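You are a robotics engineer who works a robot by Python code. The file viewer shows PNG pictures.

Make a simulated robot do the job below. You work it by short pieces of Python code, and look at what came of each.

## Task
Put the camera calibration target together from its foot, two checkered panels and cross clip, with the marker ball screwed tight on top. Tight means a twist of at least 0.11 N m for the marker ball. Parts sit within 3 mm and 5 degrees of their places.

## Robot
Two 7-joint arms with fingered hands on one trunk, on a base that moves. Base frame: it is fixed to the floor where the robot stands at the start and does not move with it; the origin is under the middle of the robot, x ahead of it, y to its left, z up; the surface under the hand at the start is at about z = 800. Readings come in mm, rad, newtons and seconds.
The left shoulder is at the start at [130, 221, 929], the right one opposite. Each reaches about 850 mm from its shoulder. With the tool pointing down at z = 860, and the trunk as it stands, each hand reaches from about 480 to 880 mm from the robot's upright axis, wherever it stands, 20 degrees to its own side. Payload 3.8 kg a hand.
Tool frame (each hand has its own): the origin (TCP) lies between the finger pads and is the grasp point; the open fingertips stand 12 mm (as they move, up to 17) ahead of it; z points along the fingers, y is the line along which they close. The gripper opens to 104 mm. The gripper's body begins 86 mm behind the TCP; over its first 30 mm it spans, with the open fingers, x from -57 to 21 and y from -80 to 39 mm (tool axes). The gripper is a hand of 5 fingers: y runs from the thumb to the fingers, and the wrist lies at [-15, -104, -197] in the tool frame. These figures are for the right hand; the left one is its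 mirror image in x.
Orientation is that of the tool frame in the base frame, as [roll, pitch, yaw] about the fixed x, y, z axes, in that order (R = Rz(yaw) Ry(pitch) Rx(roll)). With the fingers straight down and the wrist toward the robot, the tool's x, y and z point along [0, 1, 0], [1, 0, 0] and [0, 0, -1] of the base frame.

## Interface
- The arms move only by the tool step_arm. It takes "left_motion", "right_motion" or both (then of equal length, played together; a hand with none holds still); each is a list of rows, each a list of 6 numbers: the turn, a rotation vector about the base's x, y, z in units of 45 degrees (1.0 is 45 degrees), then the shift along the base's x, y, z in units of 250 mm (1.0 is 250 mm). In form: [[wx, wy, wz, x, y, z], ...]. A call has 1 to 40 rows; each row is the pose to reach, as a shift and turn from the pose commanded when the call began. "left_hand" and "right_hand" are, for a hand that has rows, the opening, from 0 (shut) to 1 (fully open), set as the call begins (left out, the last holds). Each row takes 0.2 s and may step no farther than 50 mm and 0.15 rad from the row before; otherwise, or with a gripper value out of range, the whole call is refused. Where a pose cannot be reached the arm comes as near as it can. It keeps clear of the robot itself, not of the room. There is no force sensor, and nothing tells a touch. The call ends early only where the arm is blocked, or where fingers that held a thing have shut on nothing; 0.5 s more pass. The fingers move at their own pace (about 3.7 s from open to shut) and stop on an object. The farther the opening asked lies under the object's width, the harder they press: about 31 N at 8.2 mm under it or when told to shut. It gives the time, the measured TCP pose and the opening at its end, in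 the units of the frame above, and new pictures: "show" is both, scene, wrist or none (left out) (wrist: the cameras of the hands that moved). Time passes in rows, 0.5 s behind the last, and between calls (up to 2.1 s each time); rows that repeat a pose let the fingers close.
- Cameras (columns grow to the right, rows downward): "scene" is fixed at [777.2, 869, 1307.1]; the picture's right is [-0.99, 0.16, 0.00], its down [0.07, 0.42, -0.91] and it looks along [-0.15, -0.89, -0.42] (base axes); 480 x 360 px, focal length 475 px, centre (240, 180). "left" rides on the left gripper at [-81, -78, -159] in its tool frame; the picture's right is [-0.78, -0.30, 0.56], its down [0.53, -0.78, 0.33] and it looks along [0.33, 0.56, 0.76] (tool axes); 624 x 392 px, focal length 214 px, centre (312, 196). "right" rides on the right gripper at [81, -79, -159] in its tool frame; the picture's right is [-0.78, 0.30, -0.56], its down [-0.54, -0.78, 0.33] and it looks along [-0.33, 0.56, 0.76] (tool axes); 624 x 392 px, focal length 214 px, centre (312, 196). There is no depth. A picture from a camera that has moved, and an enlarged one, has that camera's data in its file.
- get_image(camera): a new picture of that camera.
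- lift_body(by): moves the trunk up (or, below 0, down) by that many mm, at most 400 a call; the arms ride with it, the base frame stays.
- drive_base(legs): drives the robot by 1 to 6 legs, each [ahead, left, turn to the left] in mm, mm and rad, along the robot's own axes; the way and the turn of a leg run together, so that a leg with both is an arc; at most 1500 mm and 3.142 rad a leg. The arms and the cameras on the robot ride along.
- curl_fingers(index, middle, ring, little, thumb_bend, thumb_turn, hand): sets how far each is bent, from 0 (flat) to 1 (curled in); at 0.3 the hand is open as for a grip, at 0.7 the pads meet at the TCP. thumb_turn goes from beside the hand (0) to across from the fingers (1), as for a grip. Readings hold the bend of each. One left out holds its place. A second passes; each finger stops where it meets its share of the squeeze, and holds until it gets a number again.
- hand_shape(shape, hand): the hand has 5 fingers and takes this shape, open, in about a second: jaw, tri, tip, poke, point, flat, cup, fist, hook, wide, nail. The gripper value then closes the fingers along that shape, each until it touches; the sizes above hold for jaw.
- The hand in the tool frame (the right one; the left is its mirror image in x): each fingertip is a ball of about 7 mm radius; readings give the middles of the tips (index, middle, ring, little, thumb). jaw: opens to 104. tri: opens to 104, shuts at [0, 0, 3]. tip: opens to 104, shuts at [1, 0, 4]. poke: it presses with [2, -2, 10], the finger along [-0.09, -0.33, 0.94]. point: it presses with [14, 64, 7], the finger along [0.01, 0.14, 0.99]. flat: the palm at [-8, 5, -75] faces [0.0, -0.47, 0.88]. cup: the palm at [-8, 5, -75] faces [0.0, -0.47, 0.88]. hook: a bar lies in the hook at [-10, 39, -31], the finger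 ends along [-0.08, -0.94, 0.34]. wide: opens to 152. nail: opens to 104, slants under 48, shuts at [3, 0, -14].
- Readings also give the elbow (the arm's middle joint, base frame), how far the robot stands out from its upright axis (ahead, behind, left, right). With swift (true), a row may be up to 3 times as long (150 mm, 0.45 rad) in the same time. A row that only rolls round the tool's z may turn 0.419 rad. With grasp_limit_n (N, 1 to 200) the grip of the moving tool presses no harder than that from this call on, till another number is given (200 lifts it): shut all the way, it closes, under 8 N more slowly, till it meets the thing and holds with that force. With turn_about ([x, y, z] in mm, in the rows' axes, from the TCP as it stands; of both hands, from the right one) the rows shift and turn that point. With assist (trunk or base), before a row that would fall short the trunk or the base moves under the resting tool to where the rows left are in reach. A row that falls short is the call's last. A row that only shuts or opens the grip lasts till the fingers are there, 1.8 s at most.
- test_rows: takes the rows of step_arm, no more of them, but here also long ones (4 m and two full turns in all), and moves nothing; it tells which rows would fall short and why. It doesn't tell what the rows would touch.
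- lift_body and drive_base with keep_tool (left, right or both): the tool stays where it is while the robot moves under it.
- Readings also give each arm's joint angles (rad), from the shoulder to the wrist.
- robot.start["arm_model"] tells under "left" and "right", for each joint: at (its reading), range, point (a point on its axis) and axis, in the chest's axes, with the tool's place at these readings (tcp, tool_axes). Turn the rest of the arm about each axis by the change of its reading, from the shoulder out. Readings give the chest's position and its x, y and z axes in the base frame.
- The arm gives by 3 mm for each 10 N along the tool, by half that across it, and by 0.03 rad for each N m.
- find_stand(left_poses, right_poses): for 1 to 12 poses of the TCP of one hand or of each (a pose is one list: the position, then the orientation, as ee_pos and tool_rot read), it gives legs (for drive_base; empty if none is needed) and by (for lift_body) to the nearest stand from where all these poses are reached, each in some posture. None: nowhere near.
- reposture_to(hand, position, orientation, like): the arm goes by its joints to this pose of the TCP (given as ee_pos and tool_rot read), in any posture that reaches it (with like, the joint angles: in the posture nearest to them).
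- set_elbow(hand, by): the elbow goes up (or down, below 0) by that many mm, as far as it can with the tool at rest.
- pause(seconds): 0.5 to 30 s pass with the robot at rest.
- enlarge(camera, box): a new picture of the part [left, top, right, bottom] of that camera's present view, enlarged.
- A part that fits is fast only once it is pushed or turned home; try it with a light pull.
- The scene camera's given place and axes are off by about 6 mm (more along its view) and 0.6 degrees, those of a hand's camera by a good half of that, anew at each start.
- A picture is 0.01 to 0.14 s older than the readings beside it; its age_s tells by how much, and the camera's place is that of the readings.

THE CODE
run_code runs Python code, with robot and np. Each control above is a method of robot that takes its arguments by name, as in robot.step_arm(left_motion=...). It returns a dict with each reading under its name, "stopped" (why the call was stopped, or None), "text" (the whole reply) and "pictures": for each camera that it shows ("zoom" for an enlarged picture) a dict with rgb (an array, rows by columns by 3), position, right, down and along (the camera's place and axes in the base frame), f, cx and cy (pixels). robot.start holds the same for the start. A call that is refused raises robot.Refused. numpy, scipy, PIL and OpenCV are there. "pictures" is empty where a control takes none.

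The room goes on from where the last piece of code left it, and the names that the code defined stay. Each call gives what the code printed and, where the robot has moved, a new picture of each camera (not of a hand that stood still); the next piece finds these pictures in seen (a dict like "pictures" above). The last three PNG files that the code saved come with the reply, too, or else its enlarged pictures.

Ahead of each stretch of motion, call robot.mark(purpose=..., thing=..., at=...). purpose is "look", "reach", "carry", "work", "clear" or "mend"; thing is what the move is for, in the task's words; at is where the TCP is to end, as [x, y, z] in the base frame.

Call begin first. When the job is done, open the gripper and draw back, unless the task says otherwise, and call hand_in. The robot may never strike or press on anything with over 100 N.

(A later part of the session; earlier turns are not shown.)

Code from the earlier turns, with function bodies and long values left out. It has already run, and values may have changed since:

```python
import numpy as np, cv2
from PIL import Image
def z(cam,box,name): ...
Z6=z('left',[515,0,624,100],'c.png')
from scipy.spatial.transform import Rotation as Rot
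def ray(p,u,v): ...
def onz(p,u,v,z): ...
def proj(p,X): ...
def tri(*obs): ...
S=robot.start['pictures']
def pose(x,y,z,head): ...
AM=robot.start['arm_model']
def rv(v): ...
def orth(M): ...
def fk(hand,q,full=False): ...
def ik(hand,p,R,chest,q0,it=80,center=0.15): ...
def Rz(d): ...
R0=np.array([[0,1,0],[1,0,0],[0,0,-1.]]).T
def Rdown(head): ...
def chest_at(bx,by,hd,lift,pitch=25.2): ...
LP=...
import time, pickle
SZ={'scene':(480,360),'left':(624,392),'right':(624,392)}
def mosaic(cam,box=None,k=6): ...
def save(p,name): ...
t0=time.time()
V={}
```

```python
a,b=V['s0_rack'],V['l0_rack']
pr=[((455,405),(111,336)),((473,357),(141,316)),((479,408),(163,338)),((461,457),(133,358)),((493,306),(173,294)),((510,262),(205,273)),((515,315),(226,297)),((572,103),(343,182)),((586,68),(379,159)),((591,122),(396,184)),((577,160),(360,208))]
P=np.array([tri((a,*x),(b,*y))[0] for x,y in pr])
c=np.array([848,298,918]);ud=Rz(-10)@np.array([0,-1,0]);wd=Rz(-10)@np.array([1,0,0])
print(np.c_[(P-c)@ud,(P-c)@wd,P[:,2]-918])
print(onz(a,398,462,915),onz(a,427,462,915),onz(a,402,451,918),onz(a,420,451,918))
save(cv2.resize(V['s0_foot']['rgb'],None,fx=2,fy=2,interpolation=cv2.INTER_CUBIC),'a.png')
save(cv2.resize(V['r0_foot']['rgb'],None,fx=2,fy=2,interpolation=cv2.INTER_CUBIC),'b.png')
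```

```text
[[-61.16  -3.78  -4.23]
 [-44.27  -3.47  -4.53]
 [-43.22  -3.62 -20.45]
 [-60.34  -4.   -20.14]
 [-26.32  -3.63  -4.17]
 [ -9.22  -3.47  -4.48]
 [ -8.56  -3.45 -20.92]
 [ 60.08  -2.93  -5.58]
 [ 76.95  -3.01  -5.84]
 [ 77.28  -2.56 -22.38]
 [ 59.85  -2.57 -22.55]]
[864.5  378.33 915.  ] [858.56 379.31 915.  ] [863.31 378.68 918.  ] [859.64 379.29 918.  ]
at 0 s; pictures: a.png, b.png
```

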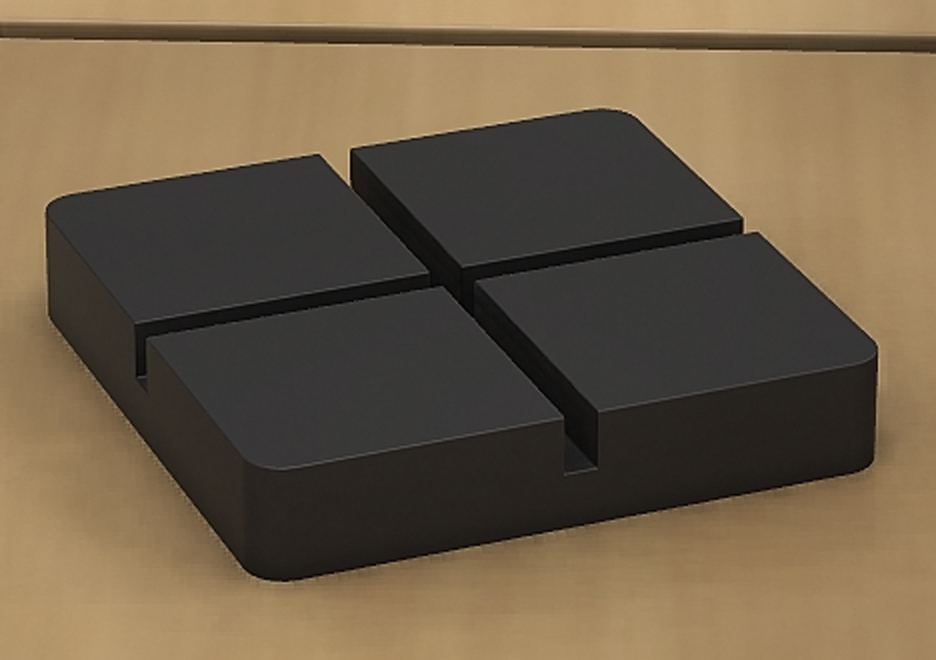

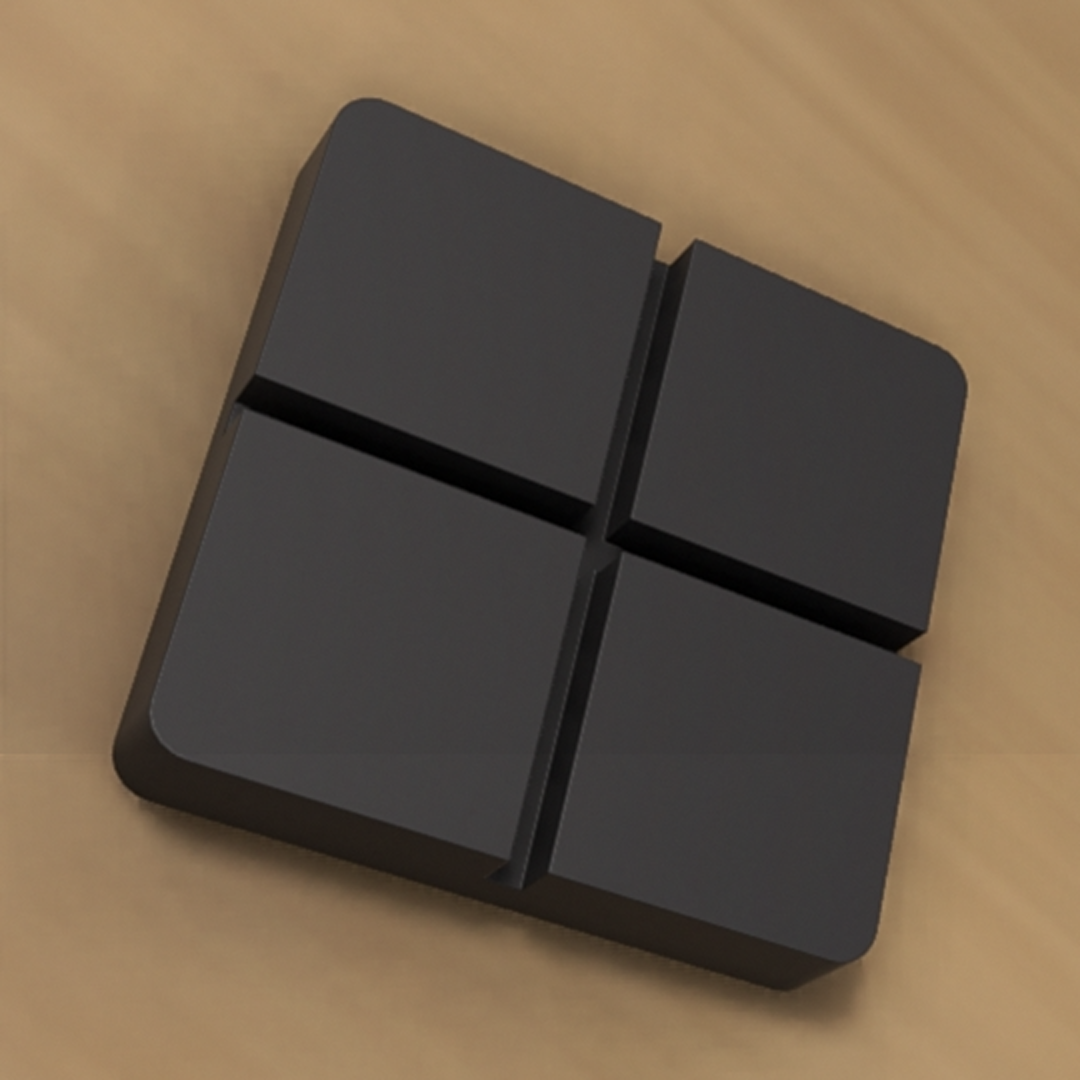

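```python
from scipy.ndimage import map_coordinates, gaussian_filter
# parameter store: name -> value, prior, sigma
PAR={};PRI={};SIG={}
def addp(n,v,s):
    PAR[n]=np.array(v,float);PRI[n]=PAR[n].copy();SIG[n]=np.broadcast_to(np.array(s,float),PAR[n].shape).copy()
addp('c_scene',np.zeros(6),[6,6,10,.6,.6,.6]);addp('c_left',np.zeros(6),[3.5,3.5,6,.35,.35,.35]);addp('c_right',np.zeros(6),[3.5,3.5,6,.35,.35,.35])
addp('chk',[17,9,5],[0.3,0.5,1]);addp('fd',[65,3.5,12,24],[2,.5,2,2]);addp('cd',[20,3.5,12,22],[2,.5,2,2]);addp('pd',[80,112],[2,10])
FL=[50,50,50,.02,.02,20]
addp('foot',[640,-141,808,0,0,13.5],FL);addp('A0',[918,286,918,0,0,-10],[50,50,50,.05,3,20]);addp('B0',[848,298,918,0,0,-10],[50,50,50,.05,3,20]);addp('clip0',[661,324,807,0,0,17],FL)
def Reul(e): 
    a,b,c=np.radians(e);ca,sa,cb,sb,cc,sc=np.cos(a),np.sin(a),np.cos(b),np.sin(b),np.cos(c),np.sin(c)
    return np.array([[cc*cb,cc*sb*sa-sc*ca,cc*sb*ca+sc*sa],[sc*cb,sc*sb*sa+cc*ca,sc*sb*ca-cc*sa],[-sb,cb*sa,cb*ca]])
def W(o,X): return np.atleast_2d(X)@Reul(PAR[o][3:]).T+PAR[o][:3]
def vkey(vn): return 'v_'+vn.split('_')[0]
def corr(p,cam,vk=None):
    if '_R' not in p: p['_R']=orth(np.array([p['right'],p['down'],p['along']]).T)
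    c=PAR['c_'+cam]+(PAR[vk] if vk in PAR else 0);R=p['_R']
    R2=R@cv2.Rodrigues(np.radians(c[3:]))[0]
    return dict(position=p['position']+R@c[:3],right=R2[:,0],down=R2[:,1],along=R2[:,2],f=p['f'],cx=p['cx'],cy=p['cy'],rgb=p['rgb'])
def C(vn): return corr(V[vn],V[vn]['cam'],vkey(vn))
OBS={}
def addobs(vn,o,kind,fn,uv,sig=0.5,tag=''):
    if V[vn]['cam']!='scene' and vkey(vn) not in PAR: addp(vkey(vn),np.zeros(6),[.35,.35,.35,.07,.07,.07])
    OBS[(vn,o,kind,tag)]=(fn,np.array(uv,float),sig)
def res1(k):
    vn,o,kind,tag=k;fn,uv,sig=OBS[k];c=C(vn)
    if kind=='pt': return ((proj(c,W(o,fn()))-uv)/sig).ravel()
    A,B=fn();a=proj(c,W(o,A));b=proj(c,W(o,B));d=b-a;d/=np.linalg.norm(d,axis=1)[:,None]
    return ((uv-a)[:,0]*d[:,1]-(uv-a)[:,1]*d[:,0])/sig
SHP=('chk','fd','cd','pd','bd')
def solve(free=None,keys=None,verbose=True):
    free=list(PAR) if free is None else free
    dep=lambda k,n: n in SHP or n==k[1] or n=='c_'+V[k[0]]['cam'] or n==vkey(k[0])
    keys=[k for k in OBS if any(dep(k,n) for n in free)] if keys is None else keys
    off=np.cumsum([0]+[len(PAR[n]) for n in free])
    for it in range(25):
        r0={k:res1(k) for k in keys};ro=np.cumsum([0]+[len(r0[k]) for k in keys])
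        J=np.zeros((ro[-1],off[-1]))
        for i,n in enumerate(free):
            for j in range(len(PAR[n])):
                PAR[n][j]+=1e-3
                for a,k in enumerate(keys):
                    if dep(k,n): J[ro[a]:ro[a+1],off[i]+j]=(res1(k)-r0[k])/1e-3
                PAR[n][j]-=1e-3
        r=np.concatenate([r0[k] for k in keys]);w=1/(1+(r/(2.0 if it>2 else 30))**2)
        s=np.concatenate([SIG[n] for n in free]);d=np.concatenate([PAR[n]-PRI[n] for n in free])
        H=J.T@(J*w[:,None])+np.diag(1/s**2);dx=-np.linalg.solve(H,J.T@(w*r)+d/s**2)
        for i,n in enumerate(free): PAR[n]+=dx[off[i]:off[i+1]]
        if np.abs(dx).max()<3e-3 and it>3: break
    sd=np.sqrt(np.diag(np.linalg.inv(H)))
    if verbose:
        for i,n in enumerate(free): print(n,PAR[n],'+-',sd[off[i]:off[i+1]])
        print('; '.join('%s/%s%s %d %.2f'%(k[0],k[1],k[3],len(OBS[k][1]),np.median(np.abs(res1(k)))*OBS[k][2]*1.48) for k in keys))
def chkpts(ids,side=-1):
    s,g,v0=PAR['chk'];ids=np.array(ids,float)
    return np.c_[np.full(len(ids),3.1*side),ids[:,0]*(g+s*ids[:,1]),-v0-s*ids[:,2]]
def gray(vn):
    if '_g' not in V[vn]: V[vn]['_g']=cv2.cvtColor(V[vn]['rgb'],cv2.COLOR_RGB2GRAY).astype(np.float32)
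    return V[vn]['_g']
def findchk(vn,o,rows=range(1,6),srch=4.0,thr=0.88):
    c=C(vn);g=gray(vn);side=1 if (c['position']-PAR[o][:3])@Reul(PAR[o][3:])[:,0]>0 else -1
    k=4;n=int((srch+5)*k);m=5*k;yy,zz=np.meshgrid(np.arange(-n,n+1)/k,np.arange(-n,n+1)/k)
    t=np.arange(-m,m+1);T=gaussian_filter(np.outer(np.sign(t),np.sign(t)).astype(np.float32),1.5)
    ids=[];uv=[]
    for h in (1,-1):
        for i in (1,2,3):
            for j in rows:
                X=chkpts([(h,i,j)],side)[0]
                if (W(o,X)[0]-c['position'])@c['along']<20: continue
                q=proj(c,W(o,X+np.c_[0*yy.ravel(),yy.ravel(),zz.ravel()]))-0.5
                if q.min()<0 or q[:,0].max()>g.shape[1]-1 or q[:,1].max()>g.shape[0]-1: continue
                pa=map_coordinates(g,[q[:,1],q[:,0]],order=1).reshape(yy.shape).astype(np.float32)
                if pa.std()<12: continue
                M=np.abs(cv2.matchTemplate(pa,T,cv2.TM_CCOEFF_NORMED));iy,ix=np.unravel_index(M.argmax(),M.shape)
                if M.max()<thr or min(ix,iy)==0 or max(ix,iy)==M.shape[0]-1: continue
                pt=cv2.cornerSubPix(pa,np.array([[[ix+m,iy+m]]],np.float32),(14,14),(3,3),(3,40,0.001))[0,0]
                ids.append((h,i,j));uv.append(proj(c,W(o,X+np.r_[0,(pt-n)/k]))[0])
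    if ids: addobs(vn,o,'pt',lambda ids=ids,side=side:chkpts(ids,side),uv,0.4)
    return len(ids)
# first guesses by hand
ids=[(1,3,0),(1,2,0),(1,2,1),(1,3,1),(1,1,0),(1,0,0),(1,0,1),(-1,3,0),(-1,4,0),(-1,4,1),(-1,3,1)]
addobs('s0_rack','B0','pt',lambda ids=ids:chkpts(ids),[x for x,y in pr],1.5)
addobs('l0_rack','B0','pt',lambda ids=ids:chkpts(ids),[y for x,y in pr],1.5)
def fpts(ids):
    H,w,d,t=PAR['fd'];m={2:H,1:w,-1:-w,-2:-H};zz={0:0,1:-d,2:-t}
    return np.array([[m[a],m[b],zz[c]] for a,b,c in ids])
def footpts(vn,d,sc=1,o='foot',sig=0.8):
    ids=list(d);addobs(vn,o,'pt',lambda ids=ids:fpts(ids),np.array([d[i] for i in ids])/sc,sig)
footpts('s0_foot',{(1,2,0):(564,418),(-1,2,0):(598,411),(1,2,1):(564,475),(-1,2,1):(597,469),(2,1,0):(147,337),(2,-1,0):(135,322),(1,-2,0):(320,154),(-1,-2,0):(351,149),(-2,-1,0):(743,218),(-2,1,0):(758,232),(-1,1,0):(475,281),(1,1,0):(443,286),(1,-1,0):(430,272)},2)
footpts('r0_foot',{(1,2,0):(254,374),(-1,2,0):(243,408),(2,1,0):(662,223),(2,-1,0):(695,239),(1,-2,0):(927,631),(-1,-2,0):(921,665),(-2,-1,0):(550,871),(-2,1,0):(513,861),(1,1,0):(596,505),(1,-1,0):(631,518),(-1,-1,0):(623,554),(-2,-1,1):(524,888)},2)
q=lambda u,v:tuple(proj(V['l0_foot'],onz(Z6,u,v,808))[0])
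footpts('l0_foot',{(2,-1,0):q(346,146),(2,1,0):q(332,158),(1,2,0):q(367,298),(-1,2,0):q(387,302)},1,sig=1.5)
solve(verbose=False)
PAR['A0'][:3]=W('B0',[70,0,0])[0];PAR['A0'][5]=PAR['B0'][5]
for it in range(2):
    print([findchk(v,o) for v in ('s0_rack','l0_rack','r0_misc') for o in ('A0','B0')])
    solve(verbose=it==1)
```

```text
[30, 24, 12, 30, 0, 0]
[30, 30, 12, 30, 0, 0]
c_scene [ 0.64 -0.95 -2.88  0.55  0.3  -0.57] +- [3.93 3.61 6.14 0.05 0.2  0.15]
c_left [-0.02 -0.69  3.42 -0.09 -0.29  0.24] +- [2.78 2.58 3.31 0.18 0.14 0.18]
c_right [-0.01  0.82 -1.36  0.05  0.14 -0.1 ] +- [2.86 2.89 3.52 0.24 0.22 0.21]
chk [17.13  8.04  4.99] +- [0.13 0.07 1.  ]
fd [65.21  3.48 12.18 24.  ] +- [0.51 0.07 0.28 2.  ]
cd [20.   3.5 12.  22. ] +- [2.  0.5 2.  2. ]
pd [ 80. 112.] +- [ 2. 10.]
foot [ 632.21 -140.53  820.98    0.     -0.     13.76] +- [3.56 3.62 4.42 0.02 0.02 0.22]
A0 [910.94 287.83 924.99  -0.    -0.05 -10.14] +- [4.53 3.22 4.05 0.04 0.14 0.21]
B0 [841.55 300.23 924.91  -0.    -0.05 -10.14] +- [4.12 3.13 4.02 0.04 0.14 0.21]
clip0 [661. 324. 807.   0.   0.  17.] +- [50.   50.   50.    0.02  0.02 20.  ]
v_l0 [-0.   -0.01  0.01 -0.   -0.01  0.01] +- [0.35 0.35 0.35 0.07 0.07 0.07]
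v_r0 [-0.    0.01 -0.    0.    0.01 -0.  ] +- [0.35 0.35 0.35 0.07 0.07 0.07]
s0_rack/B0 30 0.15; l0_rack/B0 30 0.07; s0_foot/foot 13 0.22; r0_foot/foot 12 0.56; l0_foot/foot 4 0.90; s0_rack/A0 30 0.09; l0_rack/A0 12 0.06
at 0 s; pictures: none, as the robot has not moved
```

```python
def Rt(head,tilt): return Rdown(head)@rv([np.radians(tilt),0,0])
print(Rt(0,28)@np.array([15,-104,-197]))
def sweep(hand,p,tilt,ch,h0):
    q0,e,mg,_=ik(hand,p,Rt(h0,tilt),ch,[1.9,0.7,-1.4,2.1,1.2,-1.1,0.5])
    if e>1: return None
    out=[]
    for sg in (1,-1):
        q=q0;h=h0
        while abs(h-h0)<300:
            q2,e,mg,_=ik(hand,p,Rt(h+10*sg,tilt),ch,q,it=20)
            if e>1 or mg<0.08: break
            q=q2;h+=10*sg
        out.append(h)
    return out
for st in [(130,50,-15,150),(130,50,-15,250),(130,50,-15,350),(130,50,-15,400)]:
    ch=chest_at(*st)
    print(st,[(t,sweep('left',[632,-140,965],t,ch,-70)) for t in (0,15,28)])
    print('    ',[round(ik('left',[x-7,y,zz+10],Rdown(h),ch,[1.9,0.7,-1.4,2.1,1.2,-1.1,0.5])[2],2) for x,y,zz,h in LP])
```

```text
[  0.66  15.   222.77]
(130, 50, -15, 150) [(0, [70, -180]), (15, [80, -250]), (28, [80, -250])]
     [np.float64(0.92), np.float64(0.81), np.float64(0.81), np.float64(0.38), np.float64(0.25), np.float64(0.69), np.float64(0.7), np.float64(0.04), np.float64(0.53), np.float64(0.0)]
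(130, 50, -15, 250) [(0, [80, -200]), (15, [70, -250]), (28, [70, -250])]
     [np.float64(1.15), np.float64(1.04), np.float64(0.83), np.float64(0.41), np.float64(0.35), np.float64(0.71), np.float64(0.71), np.float64(0.2), np.float64(0.62), np.float64(0.06)]
(130, 50, -15, 350) [(0, [80, -220]), (15, [70, -250]), (28, [70, -250])]
     [np.float64(1.17), np.float64(1.22), np.float64(0.96), np.float64(0.37), np.float64(0.41), np.float64(0.84), np.float64(0.69), np.float64(0.46), np.float64(0.46), np.float64(0.31)]
code8:27: RuntimeWarning: divide by zero encountered in scalar divide
  dq*=min(1,0.3/np.abs(dq).max())
(130, 50, -15, 400) [(0, [80, -210]), (15, [70, -250]), (28, [70, -250])]
     [np.float64(1.04), np.float64(1.17), np.float64(1.07), np.float64(0.35), np.float64(0.41), np.float64(0.89), np.float64(0.72), np.float64(0.61), np.float64(0.67), np.float64(0.47)]
at 0 s; pictures: none, as the robot has not moved
```

```python
robot.mark(purpose='reach',thing='checkered panel with the slot on top',at=[449.5,328.4,1127.9])
r=robot.lift_body(by=300,keep_tool='both');print(r['text']);last=r
```

```text
time: 5.2
left_ee_pos: [450.0, 328.5, 1127.4]
left_tool_rot: [-3.14, 0.001, 1.57]
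left_gripper_width: 103.7
left_shape: jaw
left_bend: [0.3, 0.3, 0.3, 0.3, 0.3, 0.97]
left_fingertips: [[-5.7, 58.0, 3.8], [11.6, 58.6, 3.6], [28.1, 60.0, -0.8], [42.8, 56.4, -19.2], [-0.4, -59.0, 1.8]]
left_joint angles: [2.101, 1.508, -1.916, 2.138, 1.283, -1.166, 0.691]
left_elbow: [67.5, 513.6, 1286.9]
right_ee_pos: [472.8, -150.4, 1061.0]
right_tool_rot: [-3.14, 0.0, 1.57]
right_gripper_width: 103.9
right_shape: jaw
right_bend: [0.3, 0.3, 0.3, 0.3, 0.3, 0.97]
right_fingertips: [[6.4, 58.4, 3.7], [-11.0, 59.4, 3.2], [-28.3, 59.1, -0.4], [-43.4, 57.1, -19.0], [0.2, -58.8, 1.8]]
right_joint angles: [1.604, 0.993, -1.614, 2.128, 0.942, -1.285, 1.237]
right_elbow: [201.5, -449.5, 1271.1]
trunk travel left (down, up): [-344.0, 112.0]
robot x, y, heading: [2.5, 0.6, 0.001]
stands out: [550.0, 316.0, 578.0, 513.0]
chest position: [-19.5, 0.6, 1273.8]
chest axes: [[0.9994, 0.0, -0.0347], [0.0, 1.0, 0.0], [0.0347, 0.0, 0.9994]]
at 5 s; pictures: scene
```

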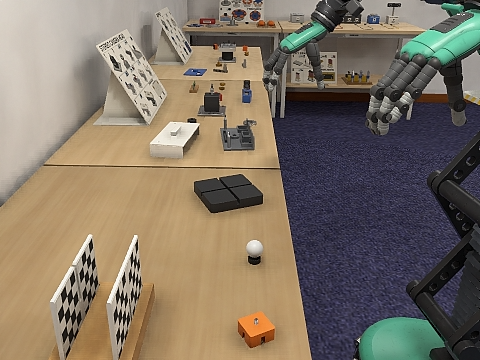

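```python
def chest_at(bx,by,hd):
    return np.array([bx,by,0])+Rz(hd)@np.array([-22,0,1273.8]),Rz(hd)@rv([0,0.0347,0])
cs=corr(dict(seen['scene']),'scene')
print('edge',onz(cs,311,358,797),onz(cs,280,168,797),onz(cs,45,165,797))
print('knee', [ (lambda o,d:o+d*(yy-o[1])/d[1])(*ray(cs,427,180)) for yy in (-120,-80)])
print('neighbours',onz(cs,254,150,797),onz(cs,222,151,797),onz(cs,183,158,797),onz(cs,150,156,797))
LP=[(915,312,905,-10),(915,312,965,-10),(846,325,905,-10),(626,-116,910,13.7),(626,-116,1050,13.7),(656,-134,910,-76.3),(656,-134,1050,-76.3),(655,324,810,17),(655,324,810,-73),(620,135,830,-50)]
for st in [(220,50,-10),(250,50,-10),(230,60,-18),(250,80,-20)]:
    ch=chest_at(*st)
    print(st,[(t,sweep('left',[632,-140,965],t,ch,-70)) for t in (0,)])
    print('    ',np.array([ik('left',[x,y,zz],Rdown(h),ch,[1.5,0.7,-1.4,2.1,1.2,-1.1,0.5])[2] for x,y,zz,h in LP]))
print(robot.find_stand(left_poses=[pose(*p) for p in LP])['text'])
```

```text
edge [586.92 384.41 797.  ] [ 464.41 -296.69  797.  ] [1102.58 -407.14  797.  ]
knee [array([ 129.86, -120.  ,  819.18]), array([155.97, -80.  , 838.95])]
neighbours [ 509.   -442.49  797.  ] [ 605.63 -447.27  797.  ] [ 724.09 -407.    797.  ] [ 817.79 -435.63  797.  ]
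(220, 50, -10) [(0, [50, -160])]
     [0.98 1.09 1.09 0.39 0.4  0.71 0.75 0.51 0.78 0.49]
(250, 50, -10) [(0, [50, -180])]
     [1.18 1.18 0.94 0.36 0.37 0.74 0.77 0.42 0.74 0.4 ]
(230, 60, -18) [(0, [70, -190])]
     [1.22 1.14 0.9  0.38 0.45 0.87 0.76 0.4  0.5  0.38]
(250, 80, -20) [(0, [70, -200])]
     [1.08 0.99 0.77 0.36 0.44 0.86 0.72 0.32 0.49 0.31]
legs: [[300.0, 0.0, 0.0], [0.0, 0.0, -0.262]]
by: 0.0
at 5 s; pictures: scene
```

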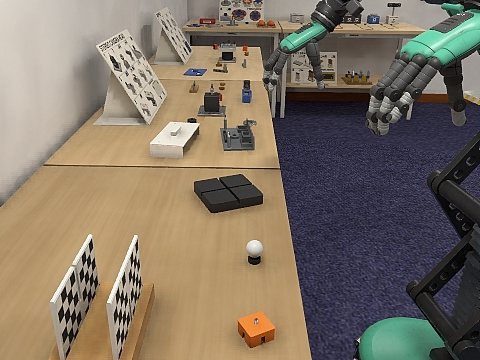

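```python
def meas(h,r=None):
    r=r or last
    return np.array(r[h+'_ee_pos'],float),Rot.from_euler('xyz',r[h+'_tool_rot']).as_matrix()
CMD={h:meas(h) for h in ('left','right')}
def row(h,p,R):
    p0,Rc=CMD[h]
    return list(np.r_[Rot.from_matrix(R@Rc.T).as_rotvec()/(np.pi/4),(np.array(p)-p0)/250])
def rel(st,x,y,zz,h):
    return Rz(-st[2])@np.array([x-st[0],y-st[1],zz])+np.array([2.5,0.6,0]),Rdown(h-st[2])
st=(240,50,-15)
for seq in ([1,0,1,4,3],[1,0,1,6,5],[7],[8],[9]):
    r=robot.test_rows(left_motion=[row('left',*rel(st,*LP[i])) for i in seq]);print(seq,r['text'])
print({k:v for k,v in r.items() if k not in('pictures',)})
r=robot.test_rows(left_motion=[row('left',*rel(st,632,-140,965,h)) for h in (-70,-30,10,30,50,70)]);print(r['text'])
r=robot.test_rows(left_motion=[row('left',*rel(st,632,-140,965,h)) for h in (-70,-110,-140,-160,-180,-190)]);print(r['text'])
```

```text
[1, 0, 1, 4, 3] every row is in reach
left fingertips at the last pose, as now bent (base frame): [[471.0, -38.0, 909.0], [464.0, -23.0, 908.0], [457.0, -7.0, 912.0], [447.0, 4.0, 931.0], [366.0, -89.0, 910.0]]
[1, 0, 1, 6, 5] every row is in reach
left fingertips at the last pose, as now bent (base frame): [[474.0, -124.0, 909.0], [489.0, -117.0, 908.0], [505.0, -109.0, 912.0], [516.0, -100.0, 931.0], [423.0, -19.0, 910.0]]
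[7] every row is in reach
left fingertips at the last pose, as now bent (base frame): [[384.0, 398.0, 809.0], [376.0, 413.0, 808.0], [368.0, 427.0, 812.0], [357.0, 439.0, 831.0], [282.0, 341.0, 810.0]]
[8] every row is in reach
left fingertips at the last pose, as now bent (base frame): [[358.0, 320.0, 809.0], [372.0, 328.0, 808.0], [387.0, 336.0, 812.0], [398.0, 346.0, 831.0], [300.0, 422.0, 810.0]]
[9] every row is in reach
left fingertips at the last pose, as now bent (base frame): [[391.0, 142.0, 829.0], [402.0, 155.0, 828.0], [412.0, 169.0, 832.0], [418.0, 183.0, 851.0], [299.0, 214.0, 830.0]]
{'stopped': None, 'text': 'every row is in reach\nleft fingertips at the last pose, as now bent (base frame): [[391.0, 142.0, 829.0], [402.0, 155.0, 828.0], [412.0, 169.0, 832.0], [418.0, 183.0, 851.0], [299.0, 214.0, 830.0]]', 'every row is in reach': '', 'left fingertips at the last pose, as now bent (base frame)': [[391.0, 142.0, 829.0], [402.0, 155.0, 828.0], [412.0, 169.0, 832.0], [418.0, 183.0, 851.0], [299.0, 214.0, 830.0]]}
left hand would fall short: row 5, 6 (row 5: the arm would meet the other arm; short by 0.0 mm and 0.244 rad; the last pose is in reach with the trunk moved by -250.0 mm; with assist the robot looks for a place from which the rows are in reach)
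left fingertips at the last pose, as now bent (base frame): [[441.0, -25.0, 964.0], [424.0, -23.0, 963.0], [407.0, -20.0, 967.0], [392.0, -22.0, 986.0], [425.0, -141.0, 965.0]]
every row is in reach
left fingertips at the last pose, as now bent (base frame): [[371.0, -81.0, 964.0], [372.0, -98.0, 963.0], [372.0, -116.0, 967.0], [377.0, -130.0, 986.0], [488.0, -77.0, 965.0]]
at 5 s; pictures: scene
```

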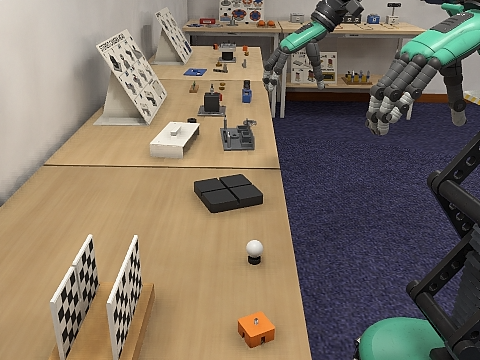

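```python
robot.mark(purpose='reach',thing='checkered panel with the slot on top',at=[757,251,1127])
r=robot.drive_base(legs=[[230,80,-0.262]]);print(r['text']);last=r
CMD={h:meas(h) for h in ('left','right')}
```

```text
time: 8.0
left_ee_pos: [757.5, 245.4, 1128.3]
left_tool_rot: [-3.14, 0.0, 1.304]
left_gripper_width: 103.7
left_shape: jaw
left_bend: [0.3, 0.3, 0.3, 0.3, 0.3, 0.97]
left_fingertips: [[-5.7, 58.0, 3.8], [11.6, 58.6, 3.6], [28.1, 60.0, -0.8], [42.8, 56.4, -19.2], [-0.4, -59.0, 1.8]]
left_joint angles: [2.103, 1.51, -1.913, 2.14, 1.285, -1.169, 0.691]
left_elbow: [433.5, 526.1, 1287.6]
right_ee_pos: [653.4, -221.7, 1061.5]
right_tool_rot: [-3.14, 0.001, 1.303]
right_gripper_width: 103.9
right_shape: jaw
right_bend: [0.3, 0.3, 0.3, 0.3, 0.3, 0.97]
right_fingertips: [[6.4, 58.4, 3.7], [-11.0, 59.4, 3.2], [-28.3, 59.1, -0.4], [-43.4, 57.1, -19.0], [0.2, -58.8, 1.8]]
right_joint angles: [1.606, 0.995, -1.614, 2.128, 0.944, -1.285, 1.236]
right_elbow: [311.6, -438.9, 1272.5]
trunk travel left (down, up): [-345.0, 112.0]
robot x, y, heading: [230.9, 47.6, -0.268]
stands out: [551.0, 379.0, 578.0, 513.0]
chest position: [219.3, 53.4, 1272.1]
chest axes: [[0.9638, -0.2643, -0.0354], [0.2645, 0.9644, -0.0004], [0.0343, -0.009, 0.9994]]
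at 8 s; pictures: scene, right, left
```

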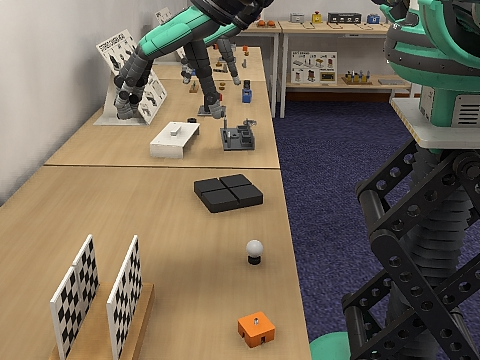

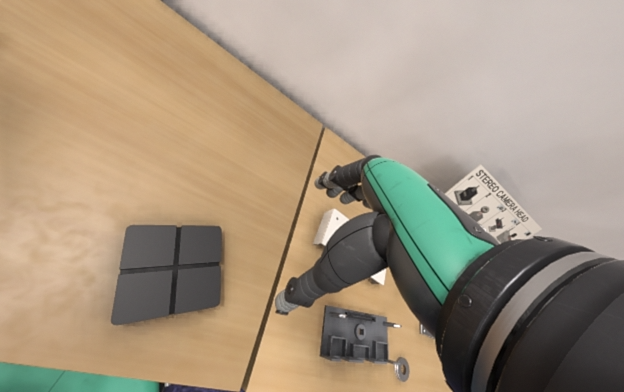

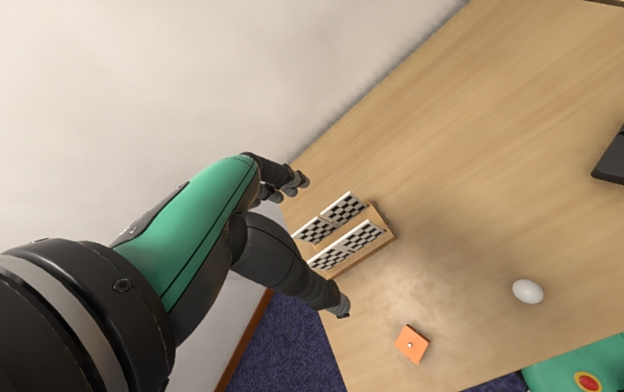

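```python
def boxof(cam,X,mg=6,p=None):
    p=p or robot.get_image(camera=cam)['pictures'][cam]
    c=corr(dict(p),cam);X=np.array(X);X=X[(X-c['position'])@c['along']>15]
    q=proj(c,X);Wd,H=SZ[cam]
    return [max(0,q[:,0].min()-mg),max(0,q[:,1].min()-mg),min(Wd,q[:,0].max()+mg),min(H,q[:,1].max()+mg)]
def cub(a,b,z0,z1): return np.array([[x,y,zz] for x in(-a,a) for y in (-b,b) for zz in (z0,z1)])
PB=cub(3,80,0,-120);FB=cub(65,65,0,-24);CB=cub(20,20,10,-22)
def shot(vn,X,mg=6):
    cam={'s':'scene','l':'left','r':'right'}[vn[0]]
    V[vn]=mosaic(cam,boxof(cam,X,mg));return V[vn]
shot('l1_rack',np.r_[W('A0',PB),W('B0',PB)]);shot('l1_clip',W('clip0',CB),10);shot('r1_foot',W('foot',FB));V['l1_ball']=mosaic('left',[500,268,556,316])
for k in ('v_l0','v_r0'): SIG[k]=np.array([3,3,3,.2,.2,.2])
print([findchk('l1_rack',o,srch=7) for o in ('A0','B0')])
def fedges(E):
    return fpts([e[0] for e in E]),fpts([e[1] for e in E])
FE=[]
for a in (1,-1):
    for b in (1,-1):
        FE+=[((a,b,0),(2*a,b,0)),((a,b,0),(a,2*b,0)),((2*a,b,0),(2*a,2*b,0)),((a,2*b,0),(2*a,2*b,0))]
def draw(vn,items,name,sc=1,crop=None,gam=1):
    c=C(vn);im=(255*(V[vn]['rgb']/255.)**gam).astype(np.uint8);im=cv2.resize(im,None,fx=sc,fy=sc,interpolation=cv2.INTER_CUBIC if sc>1 else cv2.INTER_AREA)
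    I=lambda q:tuple(int(round(t)) for t in (q*sc-0.5)*16)
    for o,(A,B) in items:
        for a,b in zip(proj(c,W(o,A)),proj(c,W(o,B))): cv2.line(im,I(a),I(b),(0,255,0),1,cv2.LINE_AA,4)
    for k in OBS:
        if k[0]==vn:
            for q in OBS[k][1]: cv2.circle(im,I(q),24,(255,0,0),-1,cv2.LINE_AA,4)
    if crop: im=im[int(crop[1]*sc):int(crop[3]*sc),int(crop[0]*sc):int(crop[2]*sc)]
    save(im,name)
def pedges():
    L,H=PAR['pd'];A=[];B=[]
    for x in (-3,3):
        c=[[x,-L,-1.2],[x,L,-1.2],[x,L,-H+1.2],[x,-L,-H+1.2]]
        A+=c;B+=c[1:]+c[:1]
    return np.array(A),np.array(B)
draw('r1_foot',[('foot',fedges(FE))],'a.png')
draw('l1_rack',[('A0',pedges()),('B0',pedges())],'b.png')
```

```text
[30, 30]
at 8 s; pictures: a.png, b.png
```

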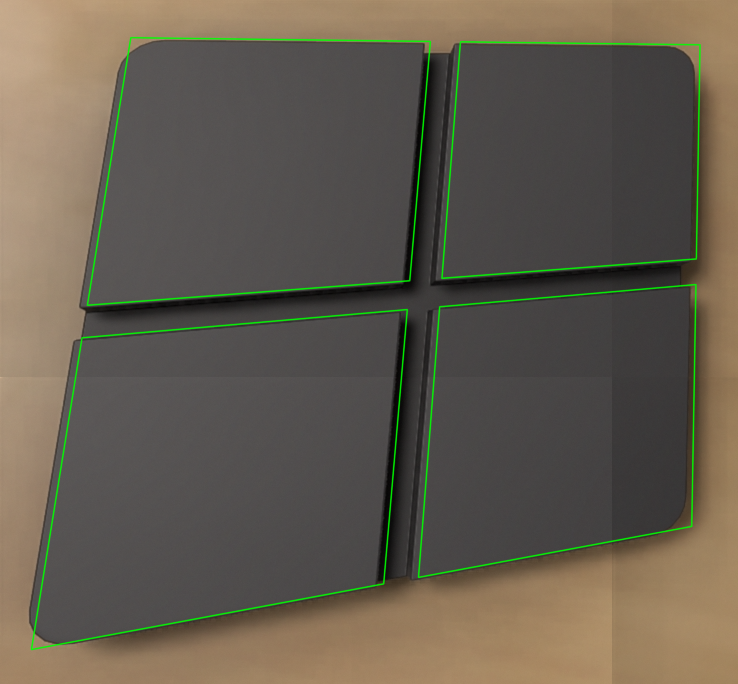

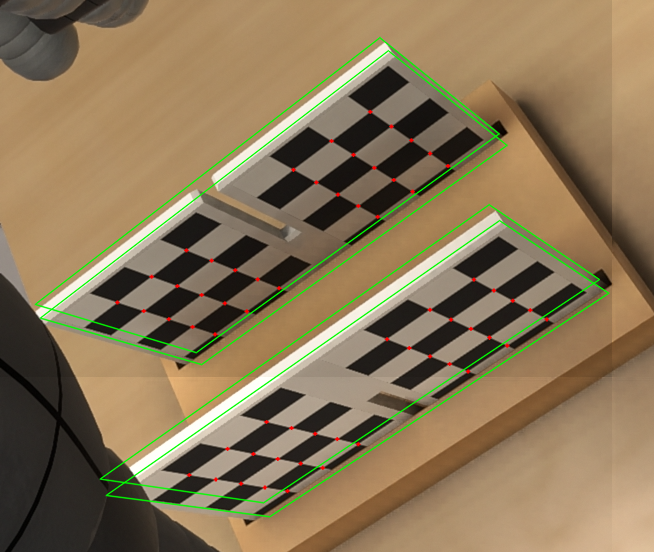

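```python
footpts('r1_foot',{(2,1,0):(425,42.5),(2,-1,0):(455,43),(1,2,0):(79,306.5),(-1,2,0):(73.5,340),(1,1,0):(403.5,282),(1,-1,0):(435,279.5),(-1,1,0):(400.5,312),(-1,-1,0):(433,309),(-2,1,0):(376,585),(-2,-1,0):(411,579),(1,-2,0):(691,260.5),(-1,-2,0):(690,286.5)},1,sig=1)
solve()
def up(vn,sc,crop=None,gam=1):
    im=V[vn]['rgb']
    if crop: im=im[crop[1]:crop[3],crop[0]:crop[2]]
    return cv2.resize((255*(im/255.)**gam).astype(np.uint8),None,fx=sc,fy=sc,interpolation=cv2.INTER_CUBIC if sc>1 else cv2.INTER_AREA)
save(up('s0_clip',3),'a.png');save(up('l0_clip',3),'b.png');save(up('l1_clip',2),'c.png')
```

```text
c_scene [ 1.38 -1.33 -0.77  0.56  0.34 -0.56] +- [3.66 3.39 5.28 0.04 0.18 0.15]
c_left [-0.37 -0.83  4.91 -0.08 -0.29  0.22] +- [2.69 2.42 3.18 0.16 0.12 0.16]
c_right [-0.25  0.49 -1.93  0.01  0.11 -0.15] +- [2.58 2.59 3.39 0.23 0.22 0.21]
chk [17.06  8.01  4.99] +- [0.1  0.05 1.  ]
fd [64.96  3.49 12.14 24.  ] +- [0.39 0.05 0.27 2.  ]
cd [20.   3.5 12.  22. ] +- [2.  0.5 2.  2. ]
pd [ 80. 112.] +- [ 2. 10.]
foot [ 631.07 -138.62  822.32    0.     -0.     13.73] +- [2.83 2.75 3.91 0.02 0.02 0.2 ]
A0 [909.04 287.95 925.92  -0.    -0.05 -10.17] +- [3.25 2.99 3.72 0.04 0.14 0.19]
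B0 [839.91 300.35 925.84  -0.    -0.05 -10.17] +- [3.05 2.96 3.7  0.04 0.14 0.19]
clip0 [661. 324. 807.   0.   0.  17.] +- [50.   50.   50.    0.02  0.02 20.  ]
v_l0 [ 0.16  0.48 -0.98 -0.   -0.01  0.05] +- [1.29 1.59 1.18 0.09 0.09 0.08]
v_r0 [-1.07 -0.44 -0.09  0.02  0.02  0.05] +- [1.58 1.74 1.52 0.16 0.17 0.13]
v_l1 [-0.01 -0.01  0.03 -0.   -0.01  0.  ] +- [0.35 0.35 0.35 0.07 0.07 0.07]
v_r1 [ 0.01  0.01 -0.01 -0.    0.   -0.01] +- [0.35 0.35 0.35 0.07 0.07 0.07]
s0_rack/B0 30 0.15; l0_rack/B0 30 0.07; s0_foot/foot 13 0.23; r0_foot/foot 12 0.62; l0_foot/foot 4 0.95; s0_rack/A0 30 0.08; l0_rack/A0 12 0.06; l1_rack/A0 30 0.04; l1_rack/B0 30 0.06; r1_foot/foot 12 0.39
at 8 s; pictures: a.png, b.png, c.png
```

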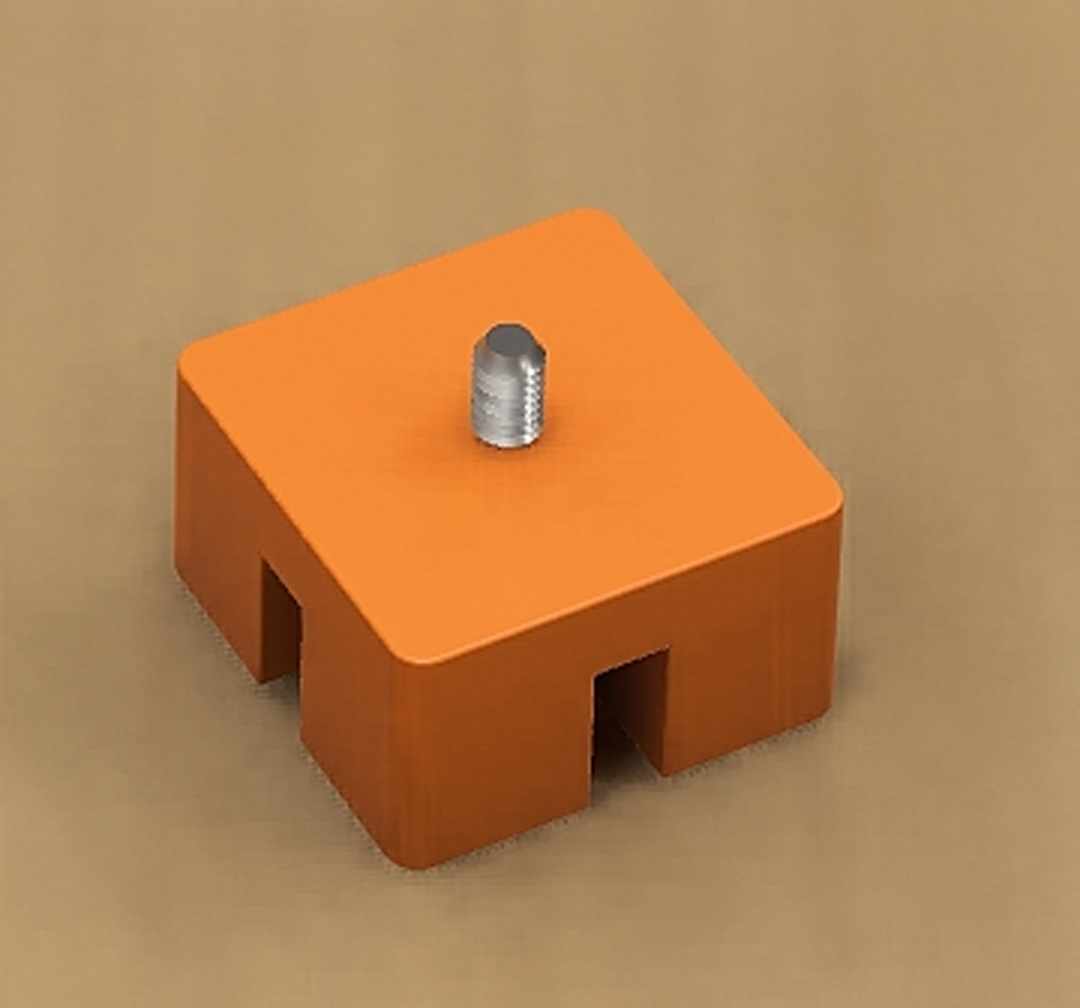

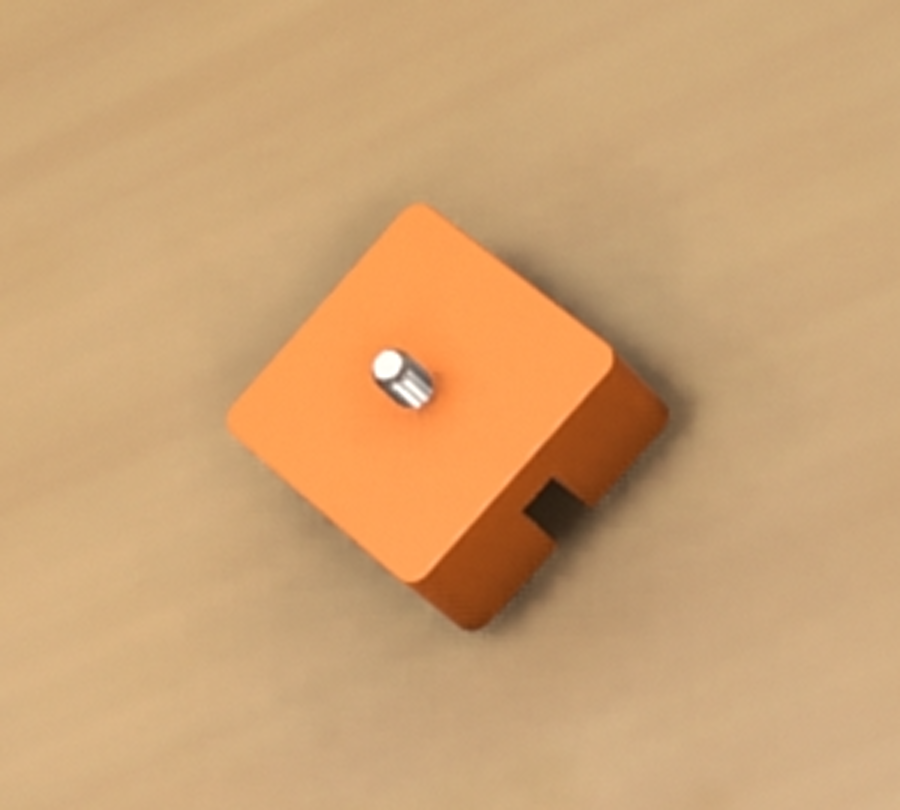

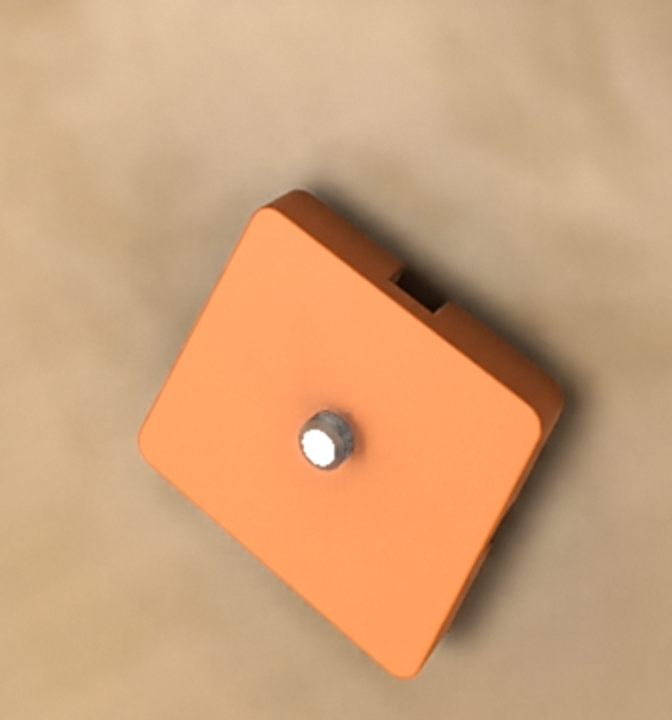

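```python
addp('cd',[20,3.5,12,22,10],[2,.5,3,3,3]);addp('chk',[17,8,5],[0.02,0.05,1]);addp('fd',[65,3.5,12,24],[.1,.5,2,2])
def cpts(ids):
    H,w,d,t,s=PAR['cd'];m={2:H,1:w,0:0,-1:-w,-2:-H,3:H-4,-3:4-H};zz={0:0,1:d-t,2:-t,3:s}
    return np.array([[m[a],m[b],zz[c]] for a,b,c in ids])
def clippts(vn,d,sc=1,o='clip0',sig=0.6):
    ids=list(d);addobs(vn,o,'pt',lambda ids=ids:cpts(ids),np.array([d[i] for i in ids])/sc,sig)
clippts('s0_clip',{(1,2,2):(589,808),(-1,2,2):(664,776),(1,2,1):(593,677),(-1,2,1):(668,646),(2,-1,2):(260,684),(2,-1,1):(262,554),(2,1,1):(301,607),(2,1,2):(300,737),(0,0,3):(510,340)},3)
clippts('l0_clip',{(-2,-1,1):(553,478),(-2,1,1):(523,511),(-2,-1,2):(586,506),(-2,1,2):(557,540),(0,0,3):(388,364)},3)
clippts('l1_clip',{(2,1,1):(390,279),(2,-1,1):(434,314),(0,0,3):(318,448)},2)
clippts('r0_misc',{(1,-2,1):(184,108),(-1,-2,1):(167,123),(-1,-2,2):(190,172),(1,-2,2):(207,158)},1,sig=1)
solve()
fc=PAR['foot'][:3]
def campose(h,p,R):
    s=1 if h=='right' else -1
    return dict(position=np.array(p)+R@[81*s,-79,-159],right=R@[-0.78,0.30*s,-0.56*s],down=R@[-0.54*s,-0.78,0.33],along=R@[-0.33*s,0.56,0.76],f=214.4,cx=312,cy=196)
ch=(np.array(last['chest position']),np.array(last['chest axes']).T)
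for p,h,t in [((520,-330,960),40,0),((530,-300,930),45,0),((520,-300,930),30,0),((540,-300,930),50,-15),((520,-330,960),50,-20),((560,-320,930),60,-15)]:
    R=Rt(h,t);c=campose('right',p,R);q,e,mg,el=ik('right',p,R,ch,last['right_joint angles'])
    print(p,h,t,'cam',c['position'].round(),'wrist',(p+R@[-15,-104,-197]).round(),proj(c,[fc,fc+[0,0,110],fc+[0,0,150],fc+[0,0,220]]).round().tolist(),q,round(e,1),round(mg,2),el.round())
```

```text
c_scene [ 0.88 -1.69  1.43  0.56  0.38 -0.58] +- [3.62 2.89 2.77 0.04 0.18 0.13]
c_left [-0.12 -0.77  5.34 -0.09 -0.26  0.26] +- [2.55 2.38 3.15 0.15 0.12 0.16]
c_right [-0.29  0.45 -2.68  0.05  0.08 -0.2 ] +- [2.48 2.54 3.33 0.22 0.19 0.18]
chk [17.01  7.99  4.99] +- [0.02 0.03 1.  ]
fd [64.94  3.49 12.03 24.  ] +- [0.08 0.04 0.26 2.  ]
cd [20.89  3.47 13.75 21.27  9.32] +- [0.08 0.05 0.12 2.12 2.12]
pd [ 80. 112.] +- [ 2. 10.]
foot [ 630.76 -138.1   823.      0.     -0.     13.79] +- [2.78 2.47 3.03 0.02 0.02 0.19]
A0 [908.23 287.49 926.4   -0.    -0.02 -10.21] +- [2.7  2.63 3.19 0.04 0.12 0.19]
B0 [839.32 299.9  926.37  -0.    -0.01 -10.21] +- [2.7  2.57 3.18 0.04 0.12 0.19]
clip0 [655.04 327.12 821.14  -0.     0.    18.12] +- [2.75 2.49 3.68 0.02 0.02 0.3 ]
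v_l0 [-0.52 -0.17 -0.8   0.    0.01  0.07] +- [1.19 1.04 0.89 0.09 0.09 0.07]
v_r0 [-0.69 -0.27 -0.24  0.06  0.01 -0.02] +- [1.38 1.52 1.28 0.15 0.16 0.13]
v_l1 [ 0.01 -0.01  0.03 -0.   -0.01  0.  ] +- [0.35 0.35 0.35 0.07 0.07 0.07]
v_r1 [ 0.01  0.01 -0.01 -0.    0.   -0.01] +- [0.35 0.35 0.35 0.07 0.07 0.07]
s0_rack/B0 30 0.15; l0_rack/B0 30 0.06; s0_foot/foot 13 0.34; r0_foot/foot 12 0.54; l0_foot/foot 4 0.71; s0_rack/A0 30 0.09; l0_rack/A0 12 0.06; l1_rack/A0 30 0.03; l1_rack/B0 30 0.06; r1_foot/foot 12 0.39; s0_clip/clip0 9 0.32; l0_clip/clip0 5 0.49; l1_clip/clip0 3 28.01; r0_misc/clip0 4 0.69
(520, -330, 960) 40 0 cam [ 407. -319. 1119.] wrist [ 450. -408. 1157.] [[270.0, 128.0], [302.0, 83.0], [319.0, 60.0], [358.0, 5.0]] [ 1.16  1.6  -1.48  2.09  1.81 -0.7  -0.69] 0.0 0.42 [ 142. -458. 1264.]
(530, -300, 930) 45 0 cam [ 417. -299. 1089.] wrist [ 467. -384. 1127.] [[288.0, 138.0], [329.0, 93.0], [350.0, 69.0], [403.0, 9.0]] [ 1.08  1.48 -1.47  2.06  1.75 -0.67 -0.7 ] 0.0 0.46 [ 170. -461. 1246.]
(520, -300, 930) 30 0 cam [ 411. -269. 1089.] wrist [ 437. -365. 1127.] [[265.0, 125.0], [301.0, 72.0], [320.0, 44.0], [370.0, -30.0]] [ 1.05  1.56 -1.49  2.18  1.41 -0.55 -0.2 ] 0.0 0.33 [ 149. -459. 1256.]
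(540, -300, 930) 50 -15 cam [ 402. -338. 1063.] wrist [ 454. -426. 1093.] [[273.0, 168.0], [311.0, 122.0], [330.0, 101.0], [370.0, 54.0]] [ 0.87  1.5  -1.34  1.93  2.37 -0.59 -1.4 ] 0.0 0.49 [ 162. -460. 1243.]
(520, -330, 960) 50 -20 cam [ 375. -376. 1082.] wrist [ 425. -466. 1110.] [[262.0, 174.0], [295.0, 134.0], [309.0, 116.0], [340.0, 78.0]] [ 1.24  1.62 -1.7   1.92  2.63 -0.7  -1.64] 0.0 0.24 [ 133. -456. 1262.]
(560, -320, 930) 60 -15 cam [ 431. -381. 1063.] wrist [ 497. -459. 1093.] [[277.0, 166.0], [315.0, 122.0], [333.0, 101.0], [372.0, 55.0]] [ 0.7   1.35 -1.05  1.71  2.32 -0.89 -1.48] 0.0 0.55 [ 189. -457. 1210.]
at 8 s; pictures: none, as the robot has not moved
```

```python
clippts('l1_clip',{(1,-2,1):(390,279),(-1,-2,1):(434,314),(0,0,3):(318,448)},2)
solve(verbose=False);print(np.abs(res1(('l1_clip','clip0','pt',''))).max(),PAR['A0'])
from scipy.special import comb
def ease(n):
    t=np.arange(1,n+1)/n; return t*t*(3-2*t)
def bez(P,s):
    P=np.array(P,float);n=len(P)-1;t=np.linspace(0,1,400)
    X=sum(comb(n,i)*((t**i)*(1-t)**(n-i))[:,None]*P[i] for i in range(n+1))
    d=np.r_[0,np.cumsum(np.linalg.norm(np.diff(X,axis=0),axis=1))]+t*1e-6;d/=d[-1]
    return np.stack([np.interp(s,d,X[:,k]) for k in range(3)],1)
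def path(h,p,R,n,via=(),rs=(0,1),start=None):
    p0,Rc=start or CMD[h];s=ease(n);X=bez([p0,*via,p],s)
    w=Rot.from_matrix(R@Rc.T).as_rotvec();u=np.clip((s-rs[0])/(rs[1]-rs[0]),0,1)
    if rs!=(0,1): u=u*u*(3-2*u)
    return [(X[i],rv(w*u[i])@Rc) for i in range(n)]
def test(left=None,right=None):
    kw={h+'_motion':[row(h,*x) for x in P] for h,P in (('left',left),('right',right)) if P}
    t=robot.test_rows(**kw)['text'];print(t.split('\n')[0]);return t.startswith('every')
def status(h):
    p,R=meas(h);print(h,'pos',p,'cmd',CMD[h][0],'eul',Rot.from_matrix(R@R0.T).as_euler('xyz',degrees=True),'cmd',Rot.from_matrix(CMD[h][1]@R0.T).as_euler('xyz',degrees=True),'w',last[h+'_gripper_width']);print('  tips',last[h+'_fingertips'],'q',last[h+'_joint angles'])
def go(left=None,right=None,**kw):
    global last
    for h,P in (('left',left),('right',right)):
        if P: kw[h+'_motion']=[row(h,*x) for x in P]
    last=robot.step_arm(**kw)
    print('t',last['time'],'stopped',last['stopped'])
    extra=[l for l in last['text'].split('\n') if l.split(':')[0] not in robot.start]
    if extra: print(extra)
    for h,P in (('left',left),('right',right)):
        if P:
            CMD[h]=(np.array(P[-1][0]),P[-1][1]) if not last['stopped'] else meas(h)
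            status(h)
gA=W('A0',[0,17,-20])[0];hA=PAR['A0'][5]
Lp=path('left',gA+[0,0,48],Rdown(hA),12,via=[gA+[0,0,130]])
Rp=path('right',[545,-300,925],Rt(55,-15),12,via=[[570,-290,1020]])
if test(Lp,Rp):
    robot.mark(purpose='reach',thing='checkered panel with the slot on top',at=list(gA))
    go(Lp,Rp,left_hand=0.32,right_hand=0.5)
```

```text
2.0800609712817204 [908.23 287.44 926.5   -0.    -0.03 -10.21]
every row is in reach
Traceback (most recent call last):
  File "code20", line 39, in <module>
    go(Lp,Rp,left_hand=0.32,right_hand=0.5)
    ~~^^^^^^^^^^^^^^^^^^^^^^^^^^^^^^^^^^^^^
  File "code20", line 26, in go
    last=robot.step_arm(**kw)
Refused: row 6 steps farther than a row can; nothing moved
at 8 s; pictures: scene
```

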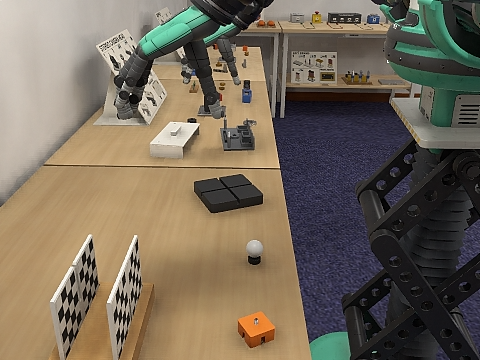

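```python
Lp=path('left',gA+[0,0,48],Rdown(hA),14,via=[gA+[0,0,130]])
Rp=path('right',[545,-300,925],Rt(55,-15),14,via=[[570,-290,1020]])
if test(Lp,Rp):
    robot.mark(purpose='reach',thing='checkered panel with the slot on top',at=list(gA))
    go(Lp,Rp,left_hand=0.32,right_hand=0.5)
print(last['chest position'],last['robot x, y, heading'])
```

```text
every row is in reach
t 11.3 stopped None
["left joints allow a turn about the tool's z of: [0.0, -1.92]", "right joints allow a turn about the tool's z of: [0.349, -2.443]"]
left pos [909.6 304.4 956.6] cmd [911.25 304.17 954.5 ] eul [  0.     0.15 -10.3 ] cmd [  0.     0.   -10.21] w 32.6
  tips [[-5.9, 23.8, 3.9], [11.1, 23.4, 3.8], [27.8, 24.2, -0.1], [42.0, 27.7, -12.3], [0.1, -24.6, 2.6]] q [1.691, 1.117, -2.044, 1.377, 1.354, -0.597, 0.536]
right pos [ 542.6 -300.4  925. ] cmd [ 545. -300.  925.] eul [ -0.18 -15.1   55.18] cmd [ -0. -15.  55.] w 52.5
  tips [[6.0, 32.3, 4.1], [-11.5, 32.8, 2.6], [-26.9, 33.6, -0.3], [-43.0, 36.9, -11.9], [0.5, -34.3, 3.1]] q [1.237, 1.442, -1.719, 1.852, 2.454, -0.663, -1.52]
[216.8, 54.2, 1273.6] [230.6, 47.5, -0.268]
at 11 s; pictures: scene, right, left
```

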